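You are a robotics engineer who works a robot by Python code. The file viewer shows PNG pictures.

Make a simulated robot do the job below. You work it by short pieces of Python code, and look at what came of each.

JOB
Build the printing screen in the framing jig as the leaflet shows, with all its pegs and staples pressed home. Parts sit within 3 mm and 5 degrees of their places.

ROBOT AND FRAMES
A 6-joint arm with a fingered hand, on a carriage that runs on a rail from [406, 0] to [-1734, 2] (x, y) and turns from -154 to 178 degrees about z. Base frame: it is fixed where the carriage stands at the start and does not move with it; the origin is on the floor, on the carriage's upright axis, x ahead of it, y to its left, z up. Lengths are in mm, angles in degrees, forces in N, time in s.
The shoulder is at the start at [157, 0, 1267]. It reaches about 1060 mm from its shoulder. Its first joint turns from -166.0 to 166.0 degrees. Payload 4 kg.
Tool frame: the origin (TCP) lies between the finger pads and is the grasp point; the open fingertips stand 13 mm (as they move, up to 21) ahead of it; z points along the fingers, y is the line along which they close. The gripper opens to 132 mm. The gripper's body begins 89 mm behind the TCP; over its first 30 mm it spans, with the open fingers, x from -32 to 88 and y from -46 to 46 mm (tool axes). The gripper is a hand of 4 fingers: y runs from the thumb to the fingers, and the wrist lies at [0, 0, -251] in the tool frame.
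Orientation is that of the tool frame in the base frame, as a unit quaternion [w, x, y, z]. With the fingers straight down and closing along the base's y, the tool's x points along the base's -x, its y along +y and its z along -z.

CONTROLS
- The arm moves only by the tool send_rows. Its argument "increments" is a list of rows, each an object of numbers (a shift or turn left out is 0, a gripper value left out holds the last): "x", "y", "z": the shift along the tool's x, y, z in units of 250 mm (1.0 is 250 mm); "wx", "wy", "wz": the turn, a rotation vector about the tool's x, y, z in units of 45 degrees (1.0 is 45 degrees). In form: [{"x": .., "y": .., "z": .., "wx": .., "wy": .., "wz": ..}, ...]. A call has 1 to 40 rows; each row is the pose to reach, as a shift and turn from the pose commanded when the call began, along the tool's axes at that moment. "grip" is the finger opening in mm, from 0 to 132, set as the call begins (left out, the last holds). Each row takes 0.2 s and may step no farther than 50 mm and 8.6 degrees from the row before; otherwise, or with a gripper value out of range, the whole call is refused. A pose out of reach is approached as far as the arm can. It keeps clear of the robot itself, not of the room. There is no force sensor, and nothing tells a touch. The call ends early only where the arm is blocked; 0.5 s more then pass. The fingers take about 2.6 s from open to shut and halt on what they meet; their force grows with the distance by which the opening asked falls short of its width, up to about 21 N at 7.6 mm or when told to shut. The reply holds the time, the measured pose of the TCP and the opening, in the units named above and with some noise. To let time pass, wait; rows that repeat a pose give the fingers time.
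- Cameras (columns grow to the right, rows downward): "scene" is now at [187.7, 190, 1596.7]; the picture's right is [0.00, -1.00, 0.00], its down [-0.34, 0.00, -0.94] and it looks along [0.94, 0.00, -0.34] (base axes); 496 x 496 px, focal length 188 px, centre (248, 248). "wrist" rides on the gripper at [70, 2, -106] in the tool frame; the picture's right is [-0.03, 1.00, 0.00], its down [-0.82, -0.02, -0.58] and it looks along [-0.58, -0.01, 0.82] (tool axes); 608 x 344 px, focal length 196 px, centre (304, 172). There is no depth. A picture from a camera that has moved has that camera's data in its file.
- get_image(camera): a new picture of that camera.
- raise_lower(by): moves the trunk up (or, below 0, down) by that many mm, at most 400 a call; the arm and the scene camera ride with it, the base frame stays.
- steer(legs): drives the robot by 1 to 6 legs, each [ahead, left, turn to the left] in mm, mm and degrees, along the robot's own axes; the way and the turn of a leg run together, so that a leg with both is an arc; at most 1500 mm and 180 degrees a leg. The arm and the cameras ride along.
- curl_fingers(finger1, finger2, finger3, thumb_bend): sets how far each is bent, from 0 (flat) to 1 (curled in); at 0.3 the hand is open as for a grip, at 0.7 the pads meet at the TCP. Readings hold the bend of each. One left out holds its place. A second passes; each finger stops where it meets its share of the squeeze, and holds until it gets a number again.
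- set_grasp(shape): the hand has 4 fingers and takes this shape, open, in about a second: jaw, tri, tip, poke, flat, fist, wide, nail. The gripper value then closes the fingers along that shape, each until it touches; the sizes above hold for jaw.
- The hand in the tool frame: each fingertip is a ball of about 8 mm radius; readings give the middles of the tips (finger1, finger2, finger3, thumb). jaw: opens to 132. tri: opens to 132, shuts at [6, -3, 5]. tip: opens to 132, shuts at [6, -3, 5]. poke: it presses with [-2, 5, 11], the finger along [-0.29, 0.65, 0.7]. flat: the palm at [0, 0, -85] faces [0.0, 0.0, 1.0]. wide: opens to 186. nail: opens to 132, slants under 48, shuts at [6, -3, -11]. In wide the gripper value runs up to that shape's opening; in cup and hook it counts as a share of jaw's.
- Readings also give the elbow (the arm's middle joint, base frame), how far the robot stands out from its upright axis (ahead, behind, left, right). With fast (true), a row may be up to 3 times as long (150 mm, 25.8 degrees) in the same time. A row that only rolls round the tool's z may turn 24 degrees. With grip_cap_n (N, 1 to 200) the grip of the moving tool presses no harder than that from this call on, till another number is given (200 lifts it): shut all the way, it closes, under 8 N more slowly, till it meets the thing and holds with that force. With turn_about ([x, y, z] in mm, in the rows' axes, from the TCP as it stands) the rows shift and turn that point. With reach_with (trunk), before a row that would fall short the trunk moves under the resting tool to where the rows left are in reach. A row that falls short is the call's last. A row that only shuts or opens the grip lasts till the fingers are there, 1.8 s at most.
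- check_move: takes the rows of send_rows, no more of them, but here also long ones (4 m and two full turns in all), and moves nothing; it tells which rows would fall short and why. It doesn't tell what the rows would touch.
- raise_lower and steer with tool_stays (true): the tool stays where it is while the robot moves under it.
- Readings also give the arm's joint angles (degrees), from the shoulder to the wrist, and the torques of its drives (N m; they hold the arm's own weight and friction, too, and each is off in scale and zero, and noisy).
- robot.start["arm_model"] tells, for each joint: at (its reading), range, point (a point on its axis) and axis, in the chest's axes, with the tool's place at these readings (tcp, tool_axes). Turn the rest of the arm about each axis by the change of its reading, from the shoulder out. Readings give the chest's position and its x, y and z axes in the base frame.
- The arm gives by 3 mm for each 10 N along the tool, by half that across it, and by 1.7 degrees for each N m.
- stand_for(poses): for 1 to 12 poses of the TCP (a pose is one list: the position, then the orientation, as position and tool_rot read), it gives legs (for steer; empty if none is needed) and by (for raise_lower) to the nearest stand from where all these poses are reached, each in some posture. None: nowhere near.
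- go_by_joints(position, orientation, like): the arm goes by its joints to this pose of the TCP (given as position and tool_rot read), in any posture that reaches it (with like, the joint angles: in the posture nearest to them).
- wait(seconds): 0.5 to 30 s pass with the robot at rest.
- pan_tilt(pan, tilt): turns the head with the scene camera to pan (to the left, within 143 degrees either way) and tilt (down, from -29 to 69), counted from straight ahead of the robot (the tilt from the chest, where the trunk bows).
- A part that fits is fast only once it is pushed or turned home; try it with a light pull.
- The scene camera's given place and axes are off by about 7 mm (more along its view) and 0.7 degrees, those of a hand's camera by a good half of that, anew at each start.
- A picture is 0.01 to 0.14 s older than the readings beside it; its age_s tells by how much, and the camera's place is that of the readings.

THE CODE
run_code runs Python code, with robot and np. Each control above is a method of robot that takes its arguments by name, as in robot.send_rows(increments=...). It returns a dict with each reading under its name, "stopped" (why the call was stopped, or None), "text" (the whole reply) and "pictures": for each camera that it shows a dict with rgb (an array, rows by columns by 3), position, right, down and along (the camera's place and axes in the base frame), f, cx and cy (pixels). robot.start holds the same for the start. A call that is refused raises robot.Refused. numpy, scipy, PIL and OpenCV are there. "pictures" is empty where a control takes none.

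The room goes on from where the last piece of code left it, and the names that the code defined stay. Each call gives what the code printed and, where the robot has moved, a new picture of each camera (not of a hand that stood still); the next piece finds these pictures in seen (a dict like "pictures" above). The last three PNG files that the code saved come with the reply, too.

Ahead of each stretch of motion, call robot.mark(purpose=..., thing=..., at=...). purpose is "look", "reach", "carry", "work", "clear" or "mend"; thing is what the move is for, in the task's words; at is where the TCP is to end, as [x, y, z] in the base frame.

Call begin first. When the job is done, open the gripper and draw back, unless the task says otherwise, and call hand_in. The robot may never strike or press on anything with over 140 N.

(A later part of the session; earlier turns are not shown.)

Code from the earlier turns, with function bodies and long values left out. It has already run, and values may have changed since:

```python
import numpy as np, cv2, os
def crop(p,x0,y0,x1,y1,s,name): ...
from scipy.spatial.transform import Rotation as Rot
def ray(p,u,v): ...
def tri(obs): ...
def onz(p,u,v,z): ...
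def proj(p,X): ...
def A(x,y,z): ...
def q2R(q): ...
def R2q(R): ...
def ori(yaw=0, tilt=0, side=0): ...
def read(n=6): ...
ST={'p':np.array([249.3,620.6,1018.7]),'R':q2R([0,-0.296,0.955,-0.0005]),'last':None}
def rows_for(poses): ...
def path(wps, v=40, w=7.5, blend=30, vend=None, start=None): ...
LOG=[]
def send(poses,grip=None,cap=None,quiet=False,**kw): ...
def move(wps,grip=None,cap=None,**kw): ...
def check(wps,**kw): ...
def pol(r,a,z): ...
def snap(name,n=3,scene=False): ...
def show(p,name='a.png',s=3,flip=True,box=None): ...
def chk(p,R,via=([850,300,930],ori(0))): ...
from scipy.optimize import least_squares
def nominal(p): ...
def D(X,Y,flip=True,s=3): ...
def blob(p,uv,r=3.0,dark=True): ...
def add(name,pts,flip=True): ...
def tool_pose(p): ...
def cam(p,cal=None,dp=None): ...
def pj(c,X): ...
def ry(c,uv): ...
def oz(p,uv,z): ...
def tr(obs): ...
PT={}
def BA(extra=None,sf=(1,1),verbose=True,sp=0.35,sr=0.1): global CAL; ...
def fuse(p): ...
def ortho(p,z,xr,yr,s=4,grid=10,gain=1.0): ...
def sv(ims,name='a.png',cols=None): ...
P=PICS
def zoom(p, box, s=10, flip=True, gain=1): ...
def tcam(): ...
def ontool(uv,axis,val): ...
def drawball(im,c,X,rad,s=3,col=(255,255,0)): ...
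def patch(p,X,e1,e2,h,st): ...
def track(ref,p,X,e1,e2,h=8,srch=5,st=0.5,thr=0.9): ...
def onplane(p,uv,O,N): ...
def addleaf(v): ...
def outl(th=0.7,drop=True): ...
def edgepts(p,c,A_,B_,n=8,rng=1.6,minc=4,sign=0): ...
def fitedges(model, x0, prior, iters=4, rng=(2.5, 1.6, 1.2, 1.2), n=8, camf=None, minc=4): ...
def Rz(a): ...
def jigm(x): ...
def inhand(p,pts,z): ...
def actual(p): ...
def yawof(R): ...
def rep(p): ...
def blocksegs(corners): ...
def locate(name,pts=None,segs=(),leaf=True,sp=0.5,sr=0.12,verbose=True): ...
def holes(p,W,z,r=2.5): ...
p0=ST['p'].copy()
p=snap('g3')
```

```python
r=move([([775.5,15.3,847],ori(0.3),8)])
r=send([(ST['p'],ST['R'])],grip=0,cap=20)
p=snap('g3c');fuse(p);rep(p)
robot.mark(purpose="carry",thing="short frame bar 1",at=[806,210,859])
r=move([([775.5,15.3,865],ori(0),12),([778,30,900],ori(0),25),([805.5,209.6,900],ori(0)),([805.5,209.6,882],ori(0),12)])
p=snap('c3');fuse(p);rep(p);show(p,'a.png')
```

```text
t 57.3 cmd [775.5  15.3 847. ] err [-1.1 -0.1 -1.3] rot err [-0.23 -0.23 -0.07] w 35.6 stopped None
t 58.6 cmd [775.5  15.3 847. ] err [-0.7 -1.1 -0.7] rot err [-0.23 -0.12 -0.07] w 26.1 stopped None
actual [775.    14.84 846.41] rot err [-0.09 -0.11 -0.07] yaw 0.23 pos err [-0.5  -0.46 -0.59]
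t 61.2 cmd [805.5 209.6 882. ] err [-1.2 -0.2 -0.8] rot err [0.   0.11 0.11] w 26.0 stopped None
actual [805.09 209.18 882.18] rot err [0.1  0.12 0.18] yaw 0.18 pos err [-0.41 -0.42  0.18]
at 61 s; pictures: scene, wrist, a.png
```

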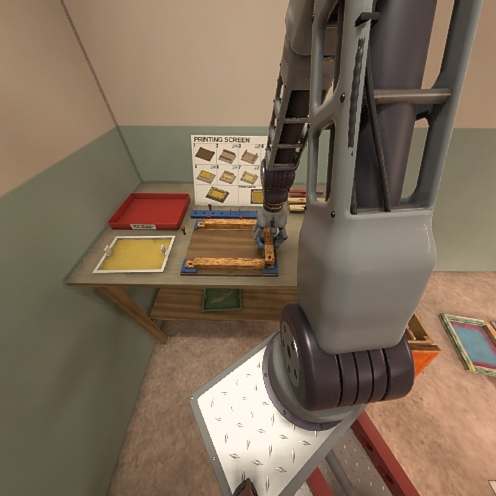

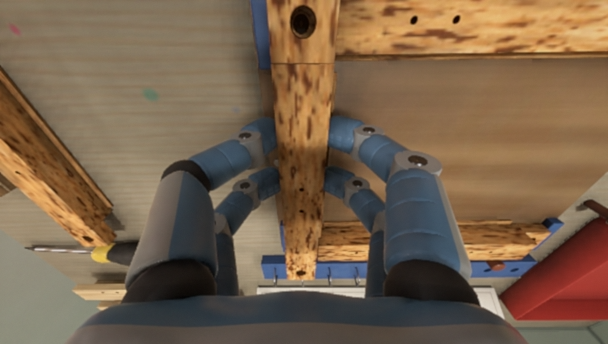

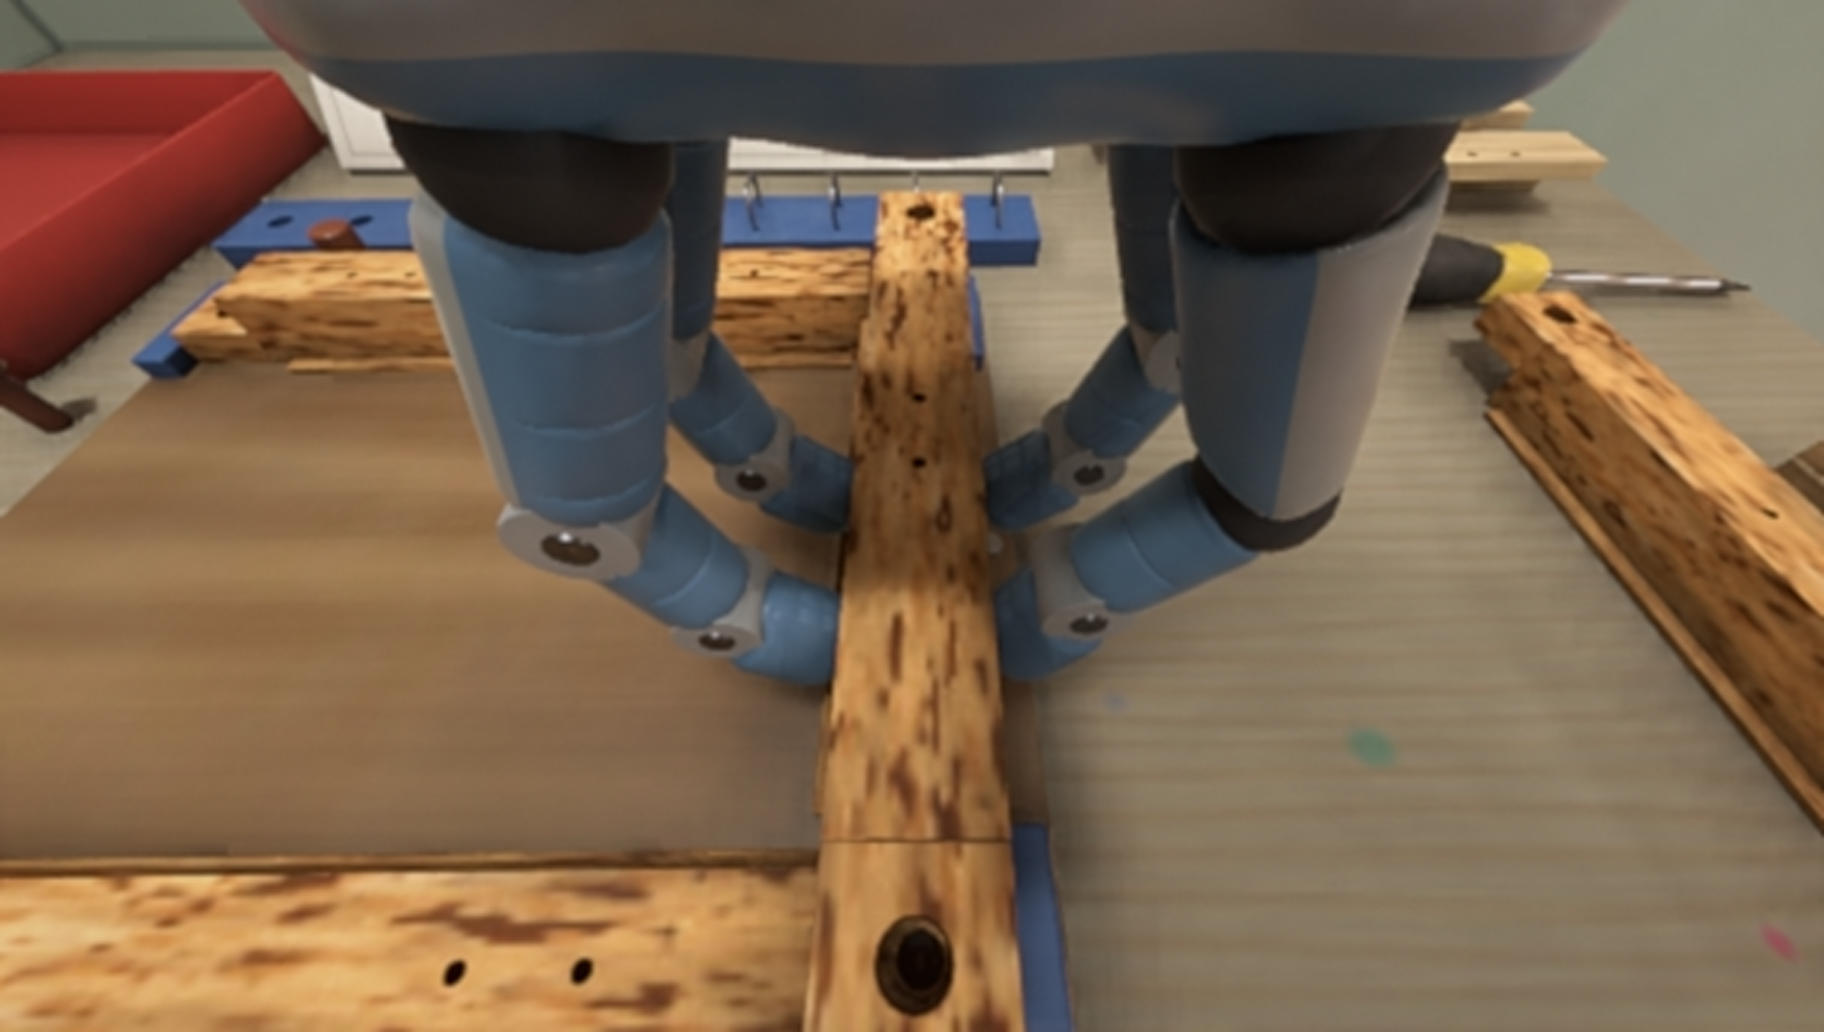

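```python
def circfit(p,c,C,rad,N=24,fixr=False,arc=(0,360),rng=(2.0,1.5,1.2)):
    C=np.array(C,float);x=np.array([C[0],C[1],rad])
    an=np.radians(np.linspace(arc[0],arc[1],N,endpoint=False))
    pt=lambda x,a:np.array([x[0]+x[2]*np.cos(a),x[1]+x[2]*np.sin(a),C[2]])
    for rg in rng:
        E=[]
        for a in an:
            e=edgepts(p,c,pt(x,a-0.05),pt(x,a+0.05),1,rg)
            if e:E.append((a,e[0][1],e[0][2]))
        f=lambda x:np.r_[[(pj(c,pt(x,a))-m)@nn/0.3 for a,m,nn in E],(x[2]-rad)/(0.02 if fixr else 2)]
        s=least_squares(f,x,loss='soft_l1');x=s.x
    return x.round(2),len(E),round(float(np.median(abs(s.fun))*0.3),2)
p=P['c3'];zt=-2.1
X=ontool(D(914,964),2,zt);print(circfit(p,tcam(),X,5))
H=inhand(p,[(919,463,3),(919,398,3),(920,212,6)],zt);print(H.round(2))
st=[(PT['h1'],blob(p,D(281,221),4.5)),(PT['h2'],blob(p,D(362,221),4)),(PT['lBL'],D(341,171)),(PT['lBR'],D(1053,172))]
locate('c3',pts=st,segs=blocksegs([(-1,-1,'d'),(1,1,'d')]),leaf=False)
print(holes(p,[(731,268.5),(731,290.5),(941.6,421),(941.6,399),(941.1,268)],860.5).round(2))
X=oz(p,D(920,960),846.3);print(X,circfit(p,cam(p),X,5))
sv(zoom(p,(830,880,1010,1032),14,gain=1.6),'b.png')
```

```text
(array([73.97,  2.48,  5.14]), 17, 0.3)
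[[ -20.99   -1.08   -2.1 ]
 [ -43.06   -1.57   -2.1 ]
 [-135.92   -4.94   -2.1 ]]
c3 n 4 7 dp [ 0.96  0.37  0.07  0.07 -0.03 -0.07] rms 1.75
actual [806.05 209.55 882.24] rot err [0.17 0.09 0.11] yaw 0.11 pos err [ 0.55 -0.05  0.24]
[[731.63 269.62 860.5 ]
 [731.75 291.89 860.5 ]
 [945.61 422.98 860.5 ]
 [938.21 398.23 860.5 ]
 [942.63 268.6  860.5 ]]
[731.83160883 210.15686437 846.3       ] (array([731.99, 210.08,   4.71]), 24, 0.07)
at 61 s; pictures: b.png
```

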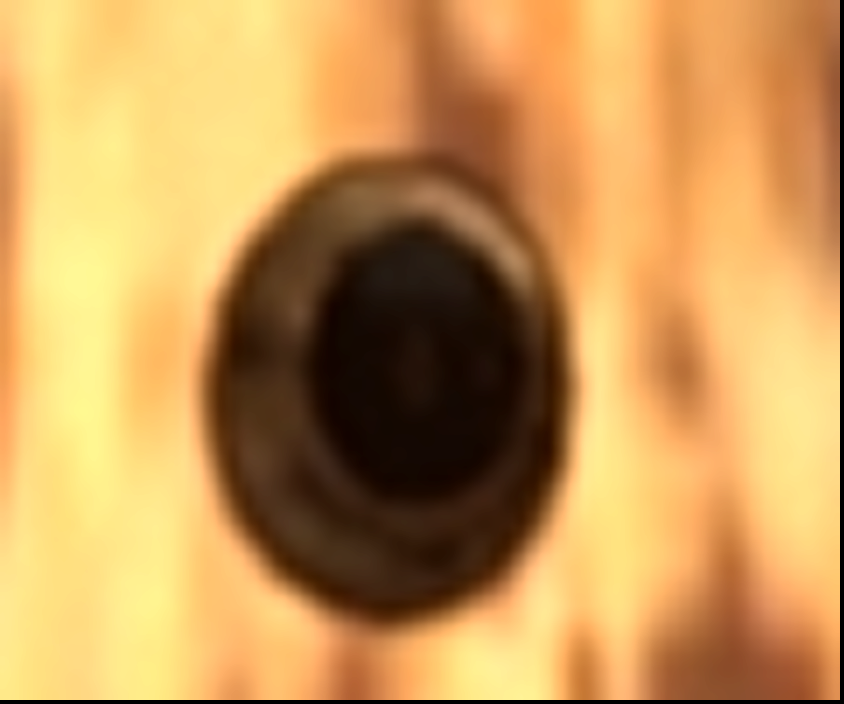

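```python
print(inhand(P['g3c'],[(919,463,3),(919,398,3),(920,212,6)],zt).round(2))
r=move([([805.4,210.1,875],ori(1.75),5)])
p=snap('c3b');fuse(p);rep(p);show(p,'a.png')
def holepair(p,zt,zl=846.3,u=(914,964)):
    a=circfit(p,tcam(),ontool(D(*u),2,zt),5,rng=(1.2,1.0));print('upper in hand',a)
    t,R=actual(p);up=t+R.apply([a[0][0],a[0][1],zt]);print('upper',up.round(2));return up
up=holepair(p,zt)
H=inhand(p,[(919,463,3),(919,398,3),(920,212,6)],zt);t,R=actual(p);print((t+R.apply(H)).round(2))
print(circfit(p,cam(p),[up[0],up[1],846.3],4.7))
print(holes(p,[(731,269.5),(731,291.5),(941.1,268)],860.5).round(2))
sv(zoom(p,(830,880,1010,1032),14,gain=1.6),'b.png')
```

```text
[[ -21.04   -1.02   -2.1 ]
 [ -43.27   -1.59   -2.1 ]
 [-137.71   -5.06   -2.1 ]]
t 62.2 cmd [805.4 210.1 875. ] err [-0.1 -1.3  0.4] rot err [ 0.12 -0.23 -0.37] w 26.0 stopped None
actual [805.47 209.23 875.59] rot err [ 0.16 -0.22 -0.33] yaw 1.42 pos err [ 0.07 -0.87  0.59]
upper in hand (array([72.67,  1.57,  4.42]), 15, 0.1)
upper [732.78 209.   877.4 ]
[[826.43 208.7  877.77]
 [848.55 208.71 877.85]
 [941.43 207.65 878.21]]
(array([733.23, 209.42,   5.41]), 16, 0.41)
[[731.15 269.39 860.5 ]
 [731.24 291.65 860.5 ]
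 [942.4  268.68 860.5 ]]
at 62 s; pictures: scene, wrist, a.png, b.png
```

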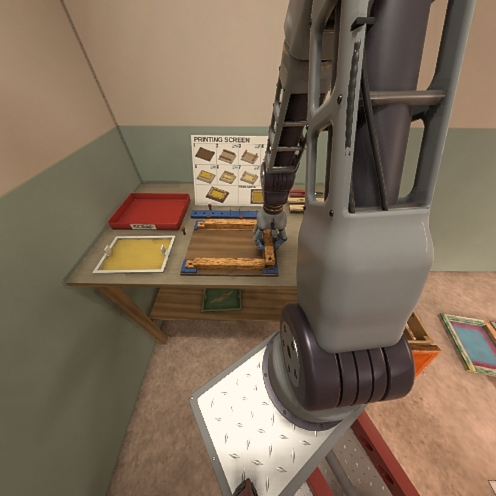

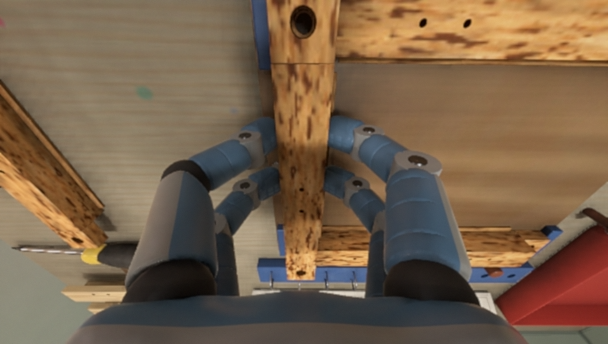

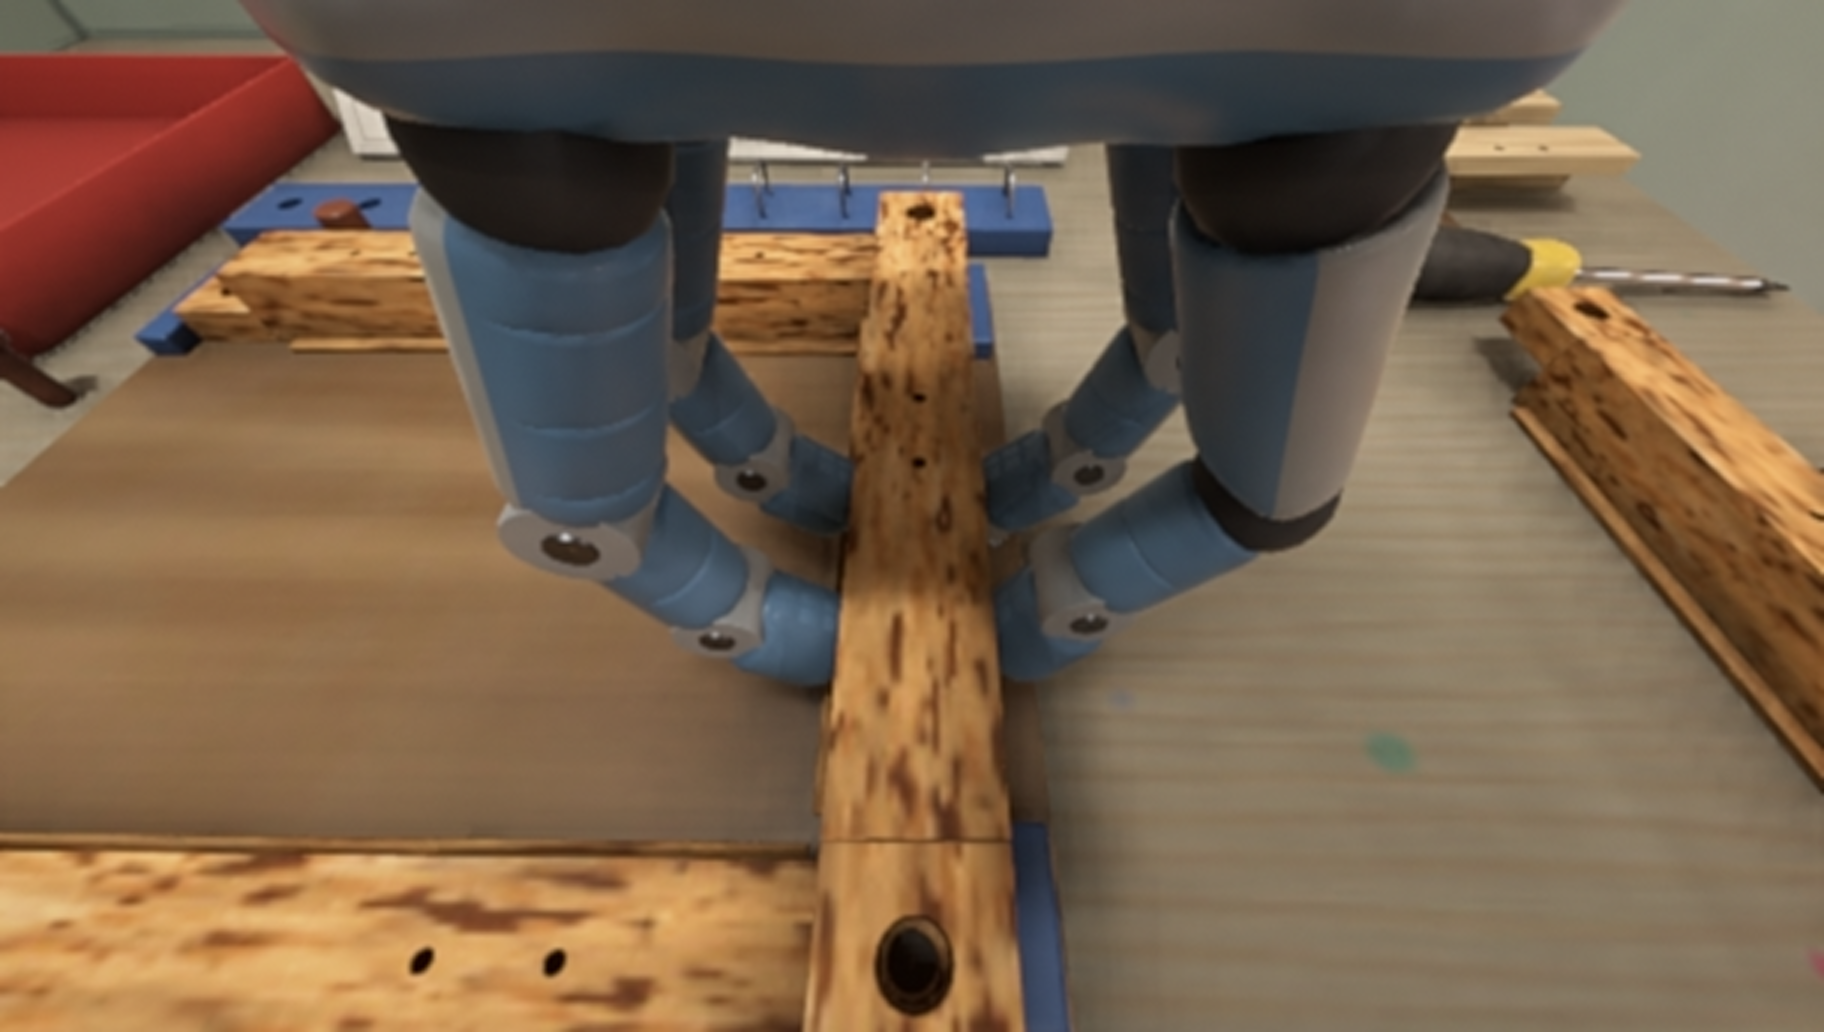

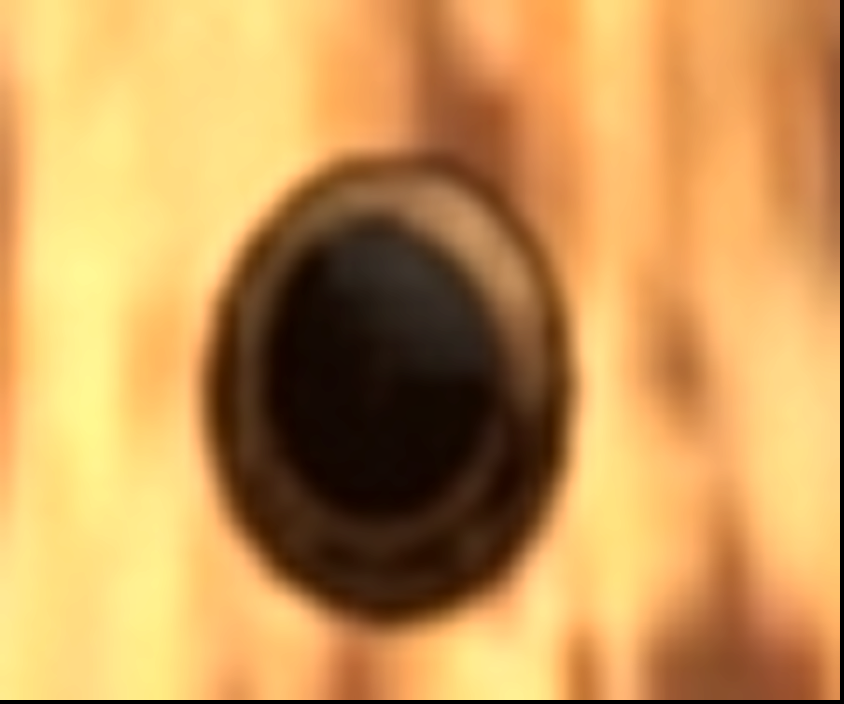

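```python
print(oz(p,(303.5,23.7),846.3))
r=move([([805.4,210.7,874.5],ori(2.22),2)])
p=snap('c3c');fuse(p);rep(p)
t,R=actual(p);H=inhand(p,[(919,463,3),(919,398,3),(920,212,6)],zt);print((t+R.apply(np.r_[[[73.97,2.48,zt]],H])).round(2))
print(holes(p,[(731,269.5),(731,291.5),(941.1,268)],860.5).round(2))
```

```text
[731.4750804  209.41812742 846.3       ]
t 62.9 cmd [805.4 210.7 874.5] err [ 0.2 -1.1 -0.4] rot err [ 0.12 -0.23 -0.39] w 26.0 stopped None
actual [805.2  209.52 874.04] rot err [ 0.17 -0.19 -0.35] yaw 1.87 pos err [-0.2  -1.18 -0.46]
[[731.18 209.58 875.9 ]
 [826.14 209.15 876.21]
 [848.3  209.21 876.28]
 [941.34 208.7  876.58]]
[[730.83 268.79 860.5 ]
 [730.93 290.91 860.5 ]
 [940.55 267.89 860.5 ]]
at 63 s; pictures: scene, wrist
```

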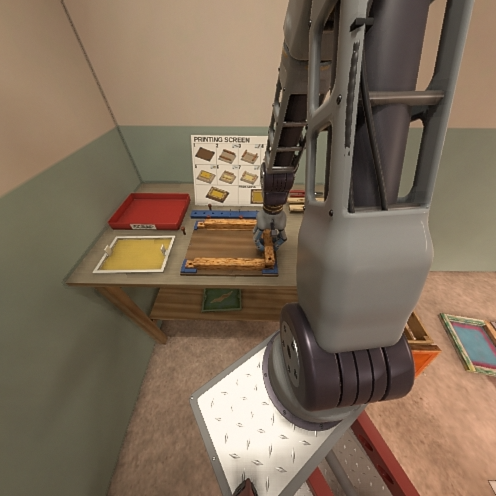

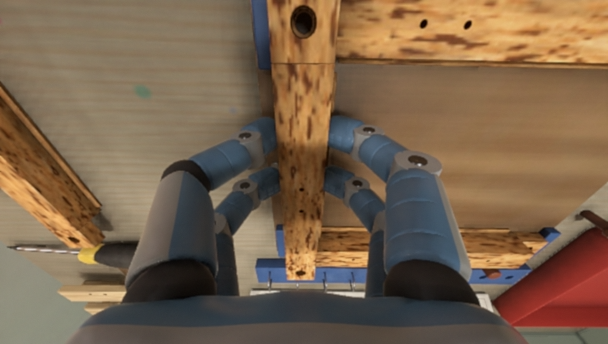

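```python
r=move([([805.3,210.6,857.3],ori(2.22),4)])
print(r['joint torques'],LOG[-2][5])
p=snap('c3d');fuse(p);rep(p);show(p,'a.png')
t,R=actual(p);H=inhand(p,[(919,463,3),(919,398,3),(920,212,6)],zt);print(H.round(2),(t+R.apply(np.r_[[[73.97,2.48,zt]],H])).round(2))
print(holes(p,[(731,269.5),(731,291.5),(941.1,268)],860.5).round(2))
sv(zoom(p,(830,880,1010,1032),14,gain=1.6),'b.png')
```

```text
t 64.4 cmd [805.3 210.6 857.3] err [-0.3  0.5  4.7] rot err [ 0.01 -0.57 -0.16] w 26.6 stopped None
[-1.18, -14.49, 0.41, -3.91, -0.12, -0.26, 0.17] [-2.33, -24.22, 0.42, -6.75, -0.16, 0.1, 0.18]
actual [805.36 210.77 862.57] rot err [ 0.11 -0.58 -0.14] yaw 2.08 pos err [0.06 0.17 5.27]
[[ -22.92   -1.43   -2.1 ]
 [ -47.4    -2.14   -2.1 ]
 [-159.2    -6.9    -2.1 ]] [[731.34 210.56 863.91]
 [828.29 210.16 864.9 ]
 [852.79 210.34 865.15]
 [964.68 209.65 866.29]]
[[730.45 269.5  860.5 ]
 [730.54 291.57 860.5 ]
 [938.86 268.49 860.5 ]]
at 64 s; pictures: scene, wrist, a.png, b.png
```

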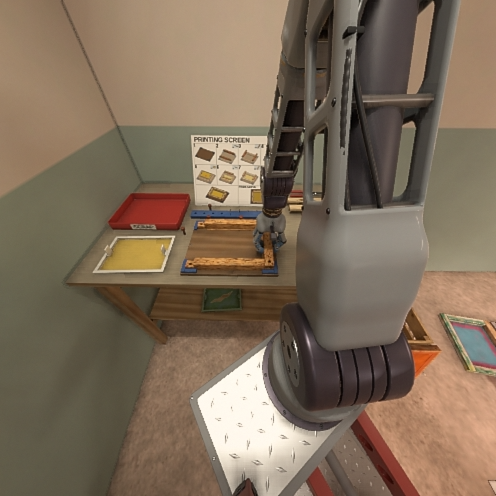

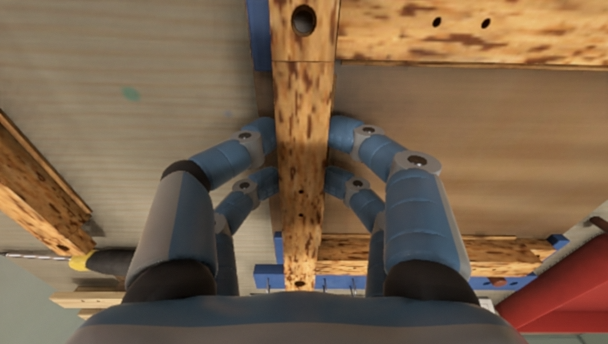

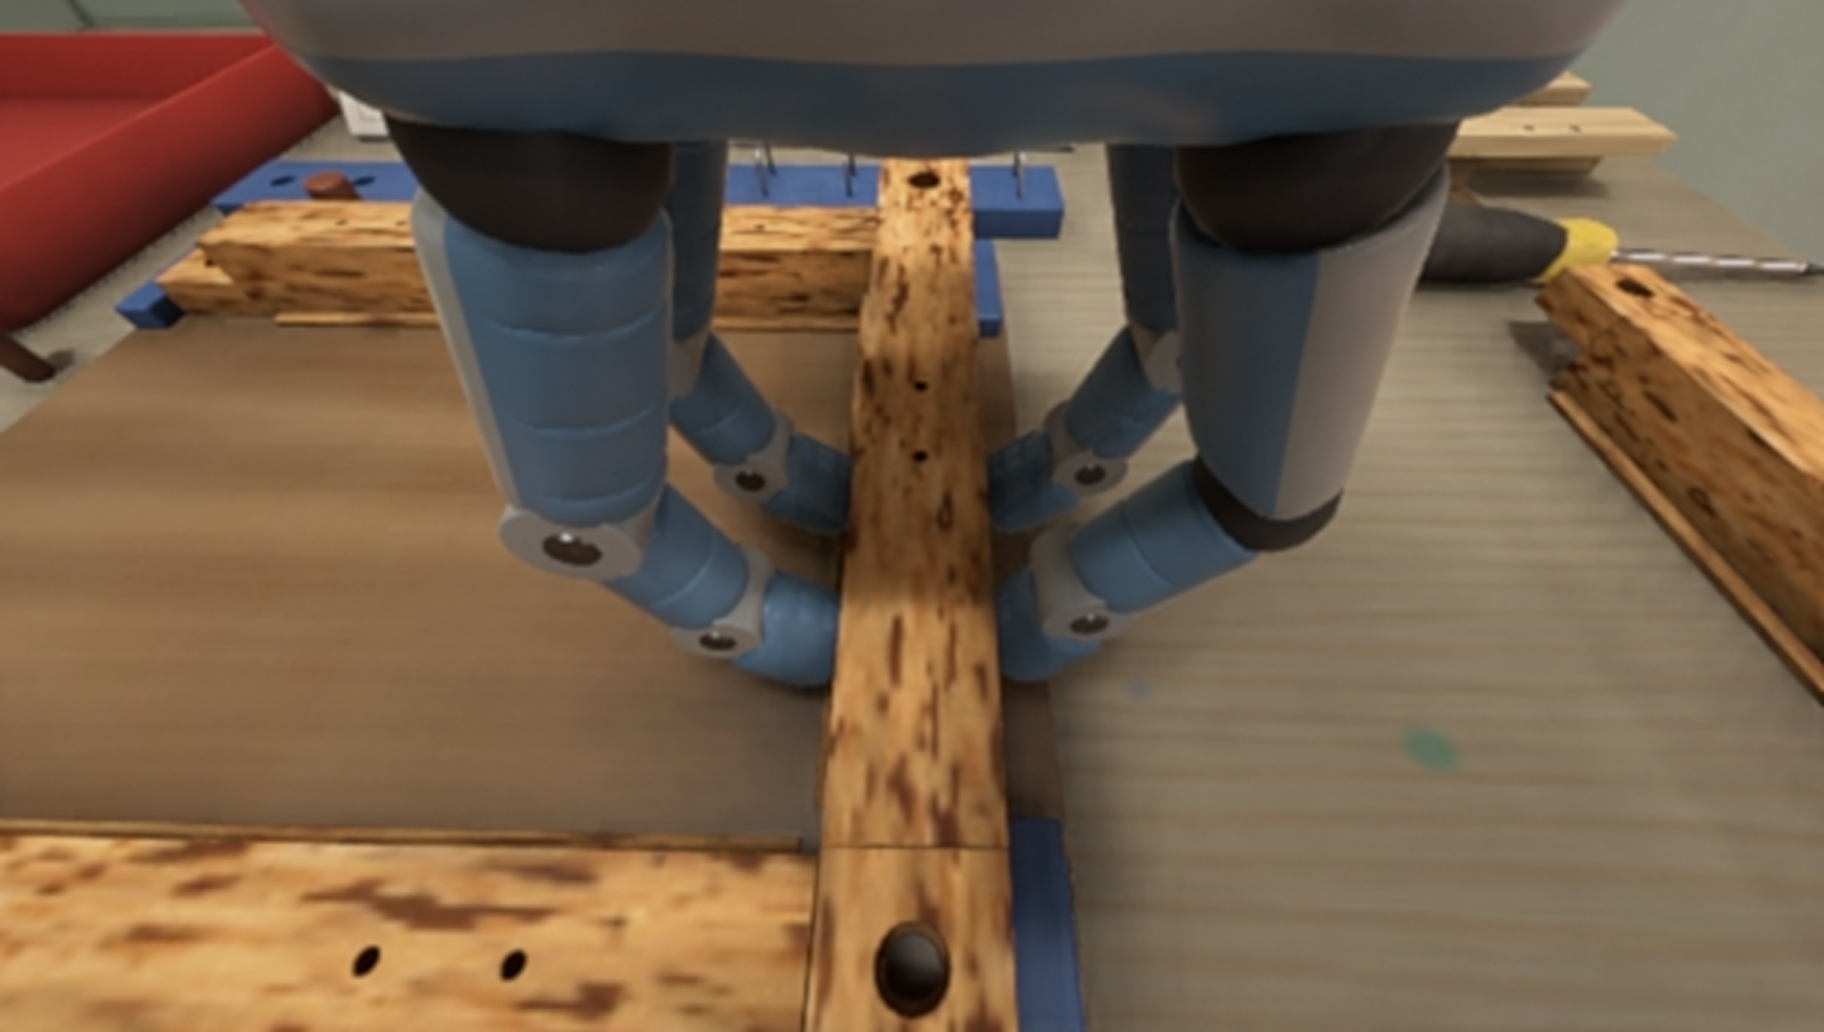

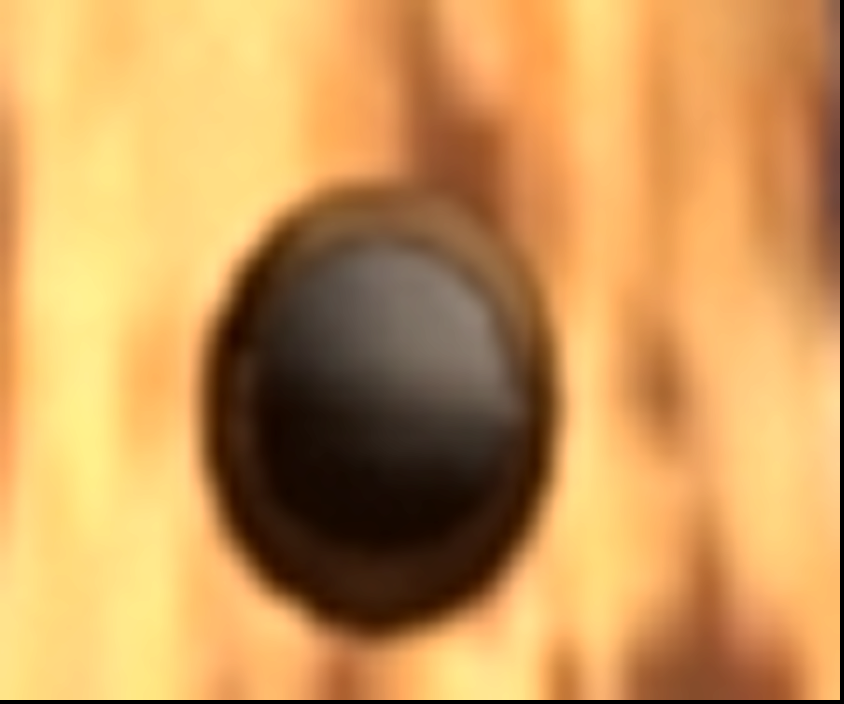

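```python
robot.mark(purpose="work",thing="short frame bar 1",at=[805,209,858])
r=send([(np.array([805.2,210.2,859.5]),ori(2.1)),(np.array([805.1,209.6,859.5]),ori(1.9)),(np.array([805.0,209.0,859.0]),ori(1.75)),(np.array([805.0,209.0,858.0]),ori(1.75)),(np.array([805.0,209.0,857.0]),ori(1.75))])
print(r['joint torques'])
p=snap('c3e');fuse(p);rep(p);show(p,'a.png')
print(holes(p,[(731,269.5),(731,291.5),(941.1,268)],860.5).round(2))
```

```text
t 65.6 cmd [805. 209. 857.] err [0.1 0.4 5.7] rot err [ 0.35 -0.68  0.2 ] w 26.8 stopped None
[0.86, -14.4, 0.41, -1.31, -0.52, 0.2, 0.12]
actual [805.28 210.   862.91] rot err [ 0.34 -0.67  0.29] yaw 2.04 pos err [0.28 1.   5.91]
[[730.44 269.44 860.5 ]
 [730.48 291.71 860.5 ]
 [940.57 268.51 860.5 ]]
at 66 s; pictures: scene, wrist, a.png
```

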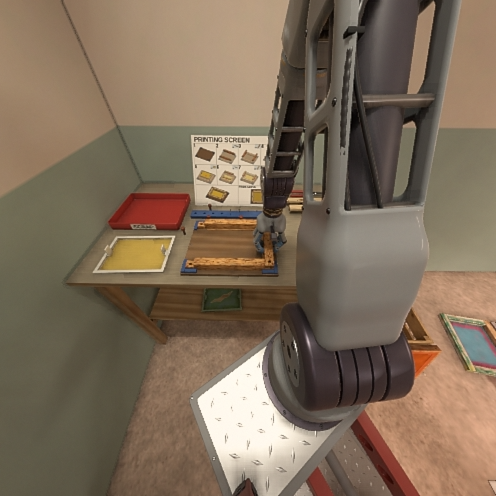

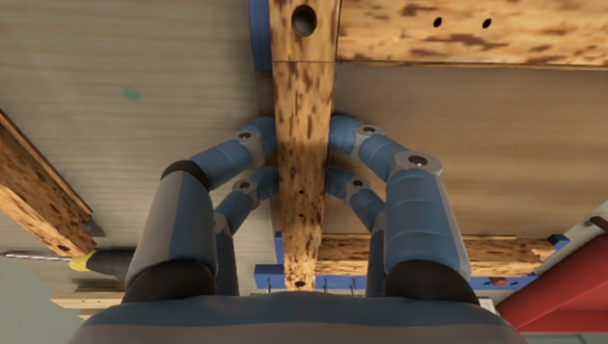

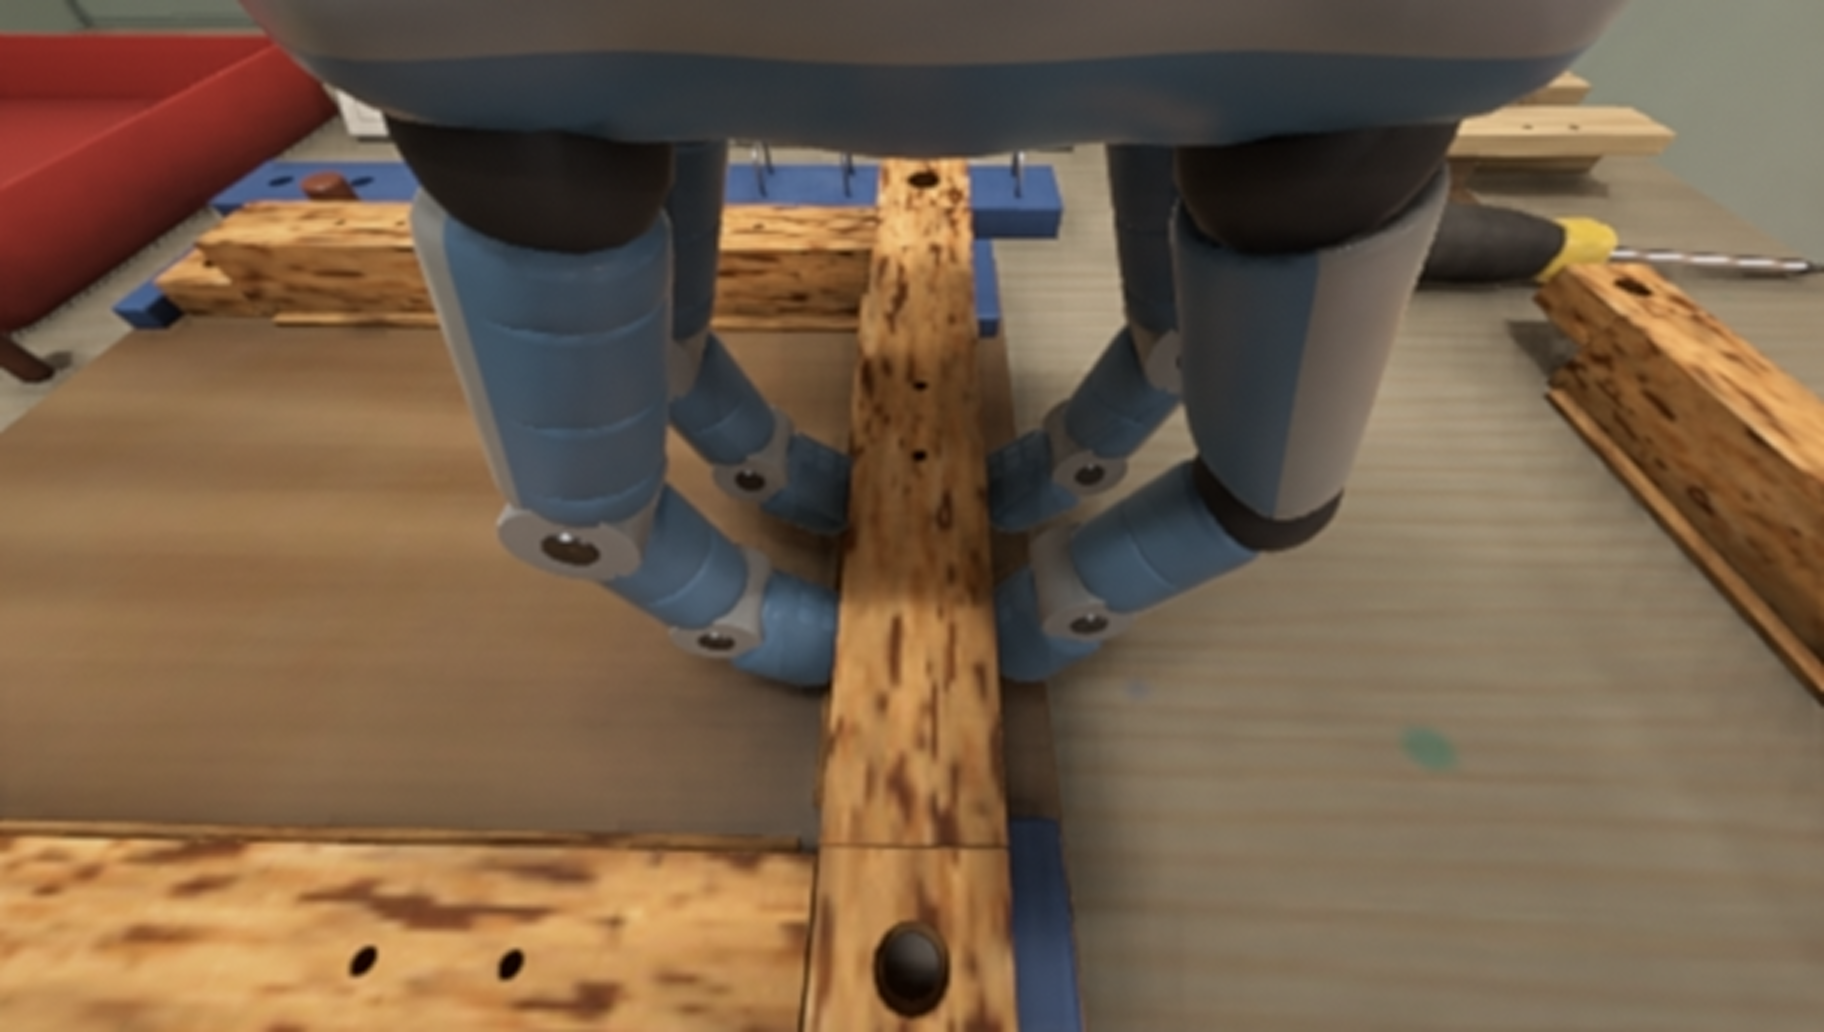

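```python
print(ontool(D(915,840),2,-2.1))
robot.mark(purpose="mend",thing="short frame bar 1",at=[805,209,858])
r=send([(np.array([805.0,209.3,861.5]),ori(1.8)),(np.array([804.8,209.6,865]),ori(1.7)),(np.array([804.5,209.6,865]),ori(1.65))])
p=snap('c3f');fuse(p);rep(p)
def ell(p,uv,rad):  # dark blob centre of a big hole
    return blob(p,uv,rad)
t,R=actual(p)
un=D(912,969);uf=blob(p,D(924,180),6)
print('near',oz(p,un,861.5+1.5).round(2),'far',[oz(p,uf,z).round(2) for z in (875,876,877)])
print(holes(p,[(731,269.5),(731,291.5),(941.1,268)],860.5).round(2))
sv([zoom(p,(780,800,1100,1032),8,gain=1.3),zoom(p,(720,140,1040,372),8,gain=1.3)],'b.png')
```

```text
[57.83353967  1.47793276 -2.1       ]
t 66.4 cmd [804.5 209.6 865. ] err [-0.7  0.1 -0.7] rot err [ 0.23 -0.34 -0.16] w 26.8 stopped None
actual [803.9  209.28 864.69] rot err [ 0.22 -0.33 -0.12] yaw 1.53 pos err [-0.6  -0.32 -0.31]
near [729.61 209.56 863.  ] far [array([943.24, 207.42, 875.  ]), array([941.1 , 207.43, 876.  ]), array([938.95, 207.45, 877.  ])]
[[730.76 267.9  860.5 ]
 [730.78 289.93 860.5 ]
 [939.19 267.44 860.5 ]]
at 66 s; pictures: scene, wrist, b.png
```

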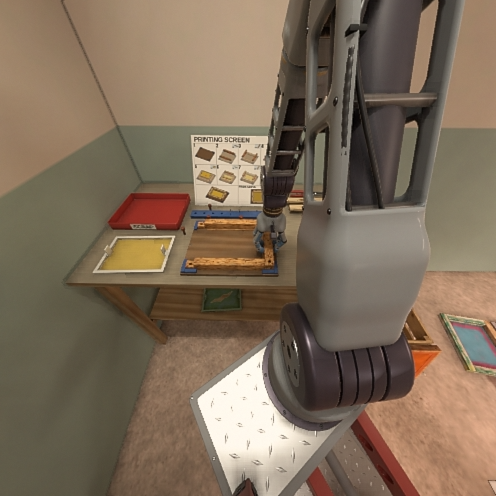

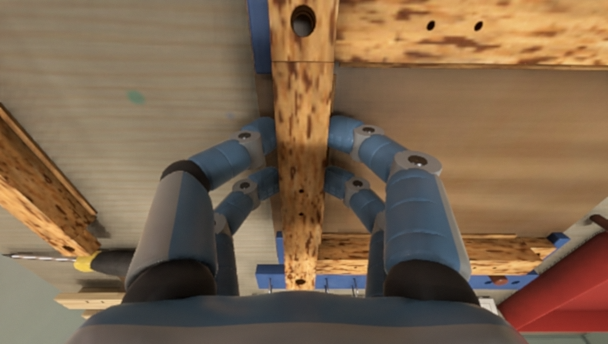

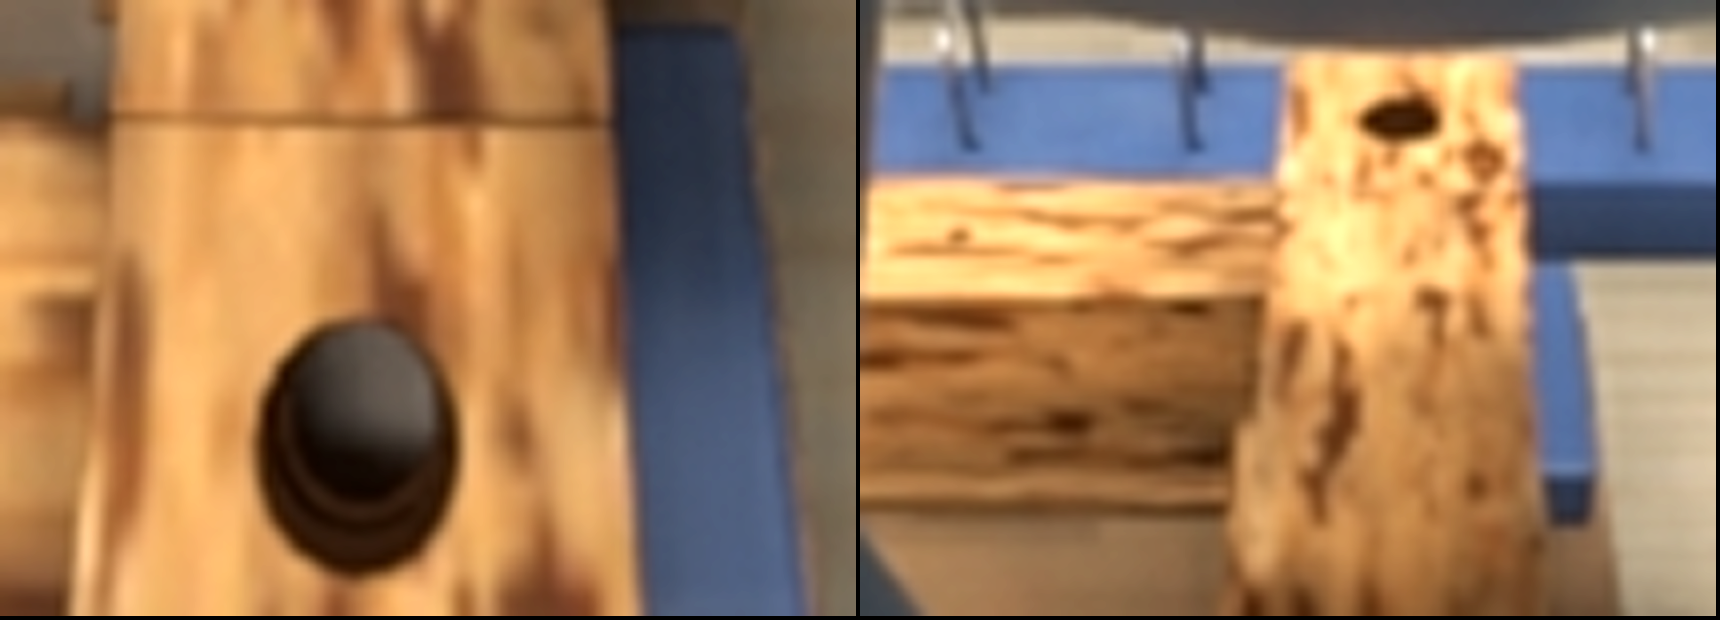

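```python
def about(piv,Rw,shift,n,p0=None,R0=None):
    p0=ST['p'] if p0 is None else p0;R0=R0 or ST['R'];piv=np.array(piv,float);out=[]
    for k in range(1,n+1):
        Rk=Rot.from_rotvec(Rw.as_rotvec()*k/n);out.append((piv+Rk.apply(p0-piv)+np.array(shift)*k/n,Rk*R0))
    return out
ps=about([730.2,209.8,863],Rot.from_euler('y',3.4,degrees=True),[0.6,-0.4,-0.5],5)
ps+=[(ps[-1][0]+[0,0,-1.5],ps[-1][1]),(ps[-1][0]+[0,0,-3],ps[-1][1])]
r=send(ps);print(r['joint torques'])
p=snap('c3g');fuse(p);rep(p);show(p,'a.png')
un=D(912,969);uf=blob(p,D(924,183),6)
print('near',oz(p,un,860.5).round(2),'far',[oz(p,uf,z).round(2) for z in (860.5,862)])
print(holes(p,[(731,269.5),(731,291.5),(941.1,268)],860.5).round(2))
sv([zoom(p,(780,800,1100,1032),8,gain=1.3),zoom(p,(720,140,1040,372),8,gain=1.3)],'b.png')
```

```text
t 68.1 cmd [805.1 209.2 857.1] err [-1.3  0.2 -0.6] rot err [ 0.18 -0.19  0.06] w 26.6 stopped None
[-1.03, -24.94, 0.51, -6.95, -0.21, -0.23, 0.13]
actual [804.08 209.82 857.13] rot err [ 0.21 -0.32  0.06] yaw 1.72 pos err [-1.01  0.62  0.04]
near [729.88 209.84 860.5 ] far [array([941.7 , 208.64, 860.5 ]), array([938.92, 208.66, 862.  ])]
[[729.89 269.45 860.5 ]
 [730.   291.6  860.5 ]
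 [940.01 268.99 860.5 ]]
at 68 s; pictures: scene, wrist, a.png, b.png
```

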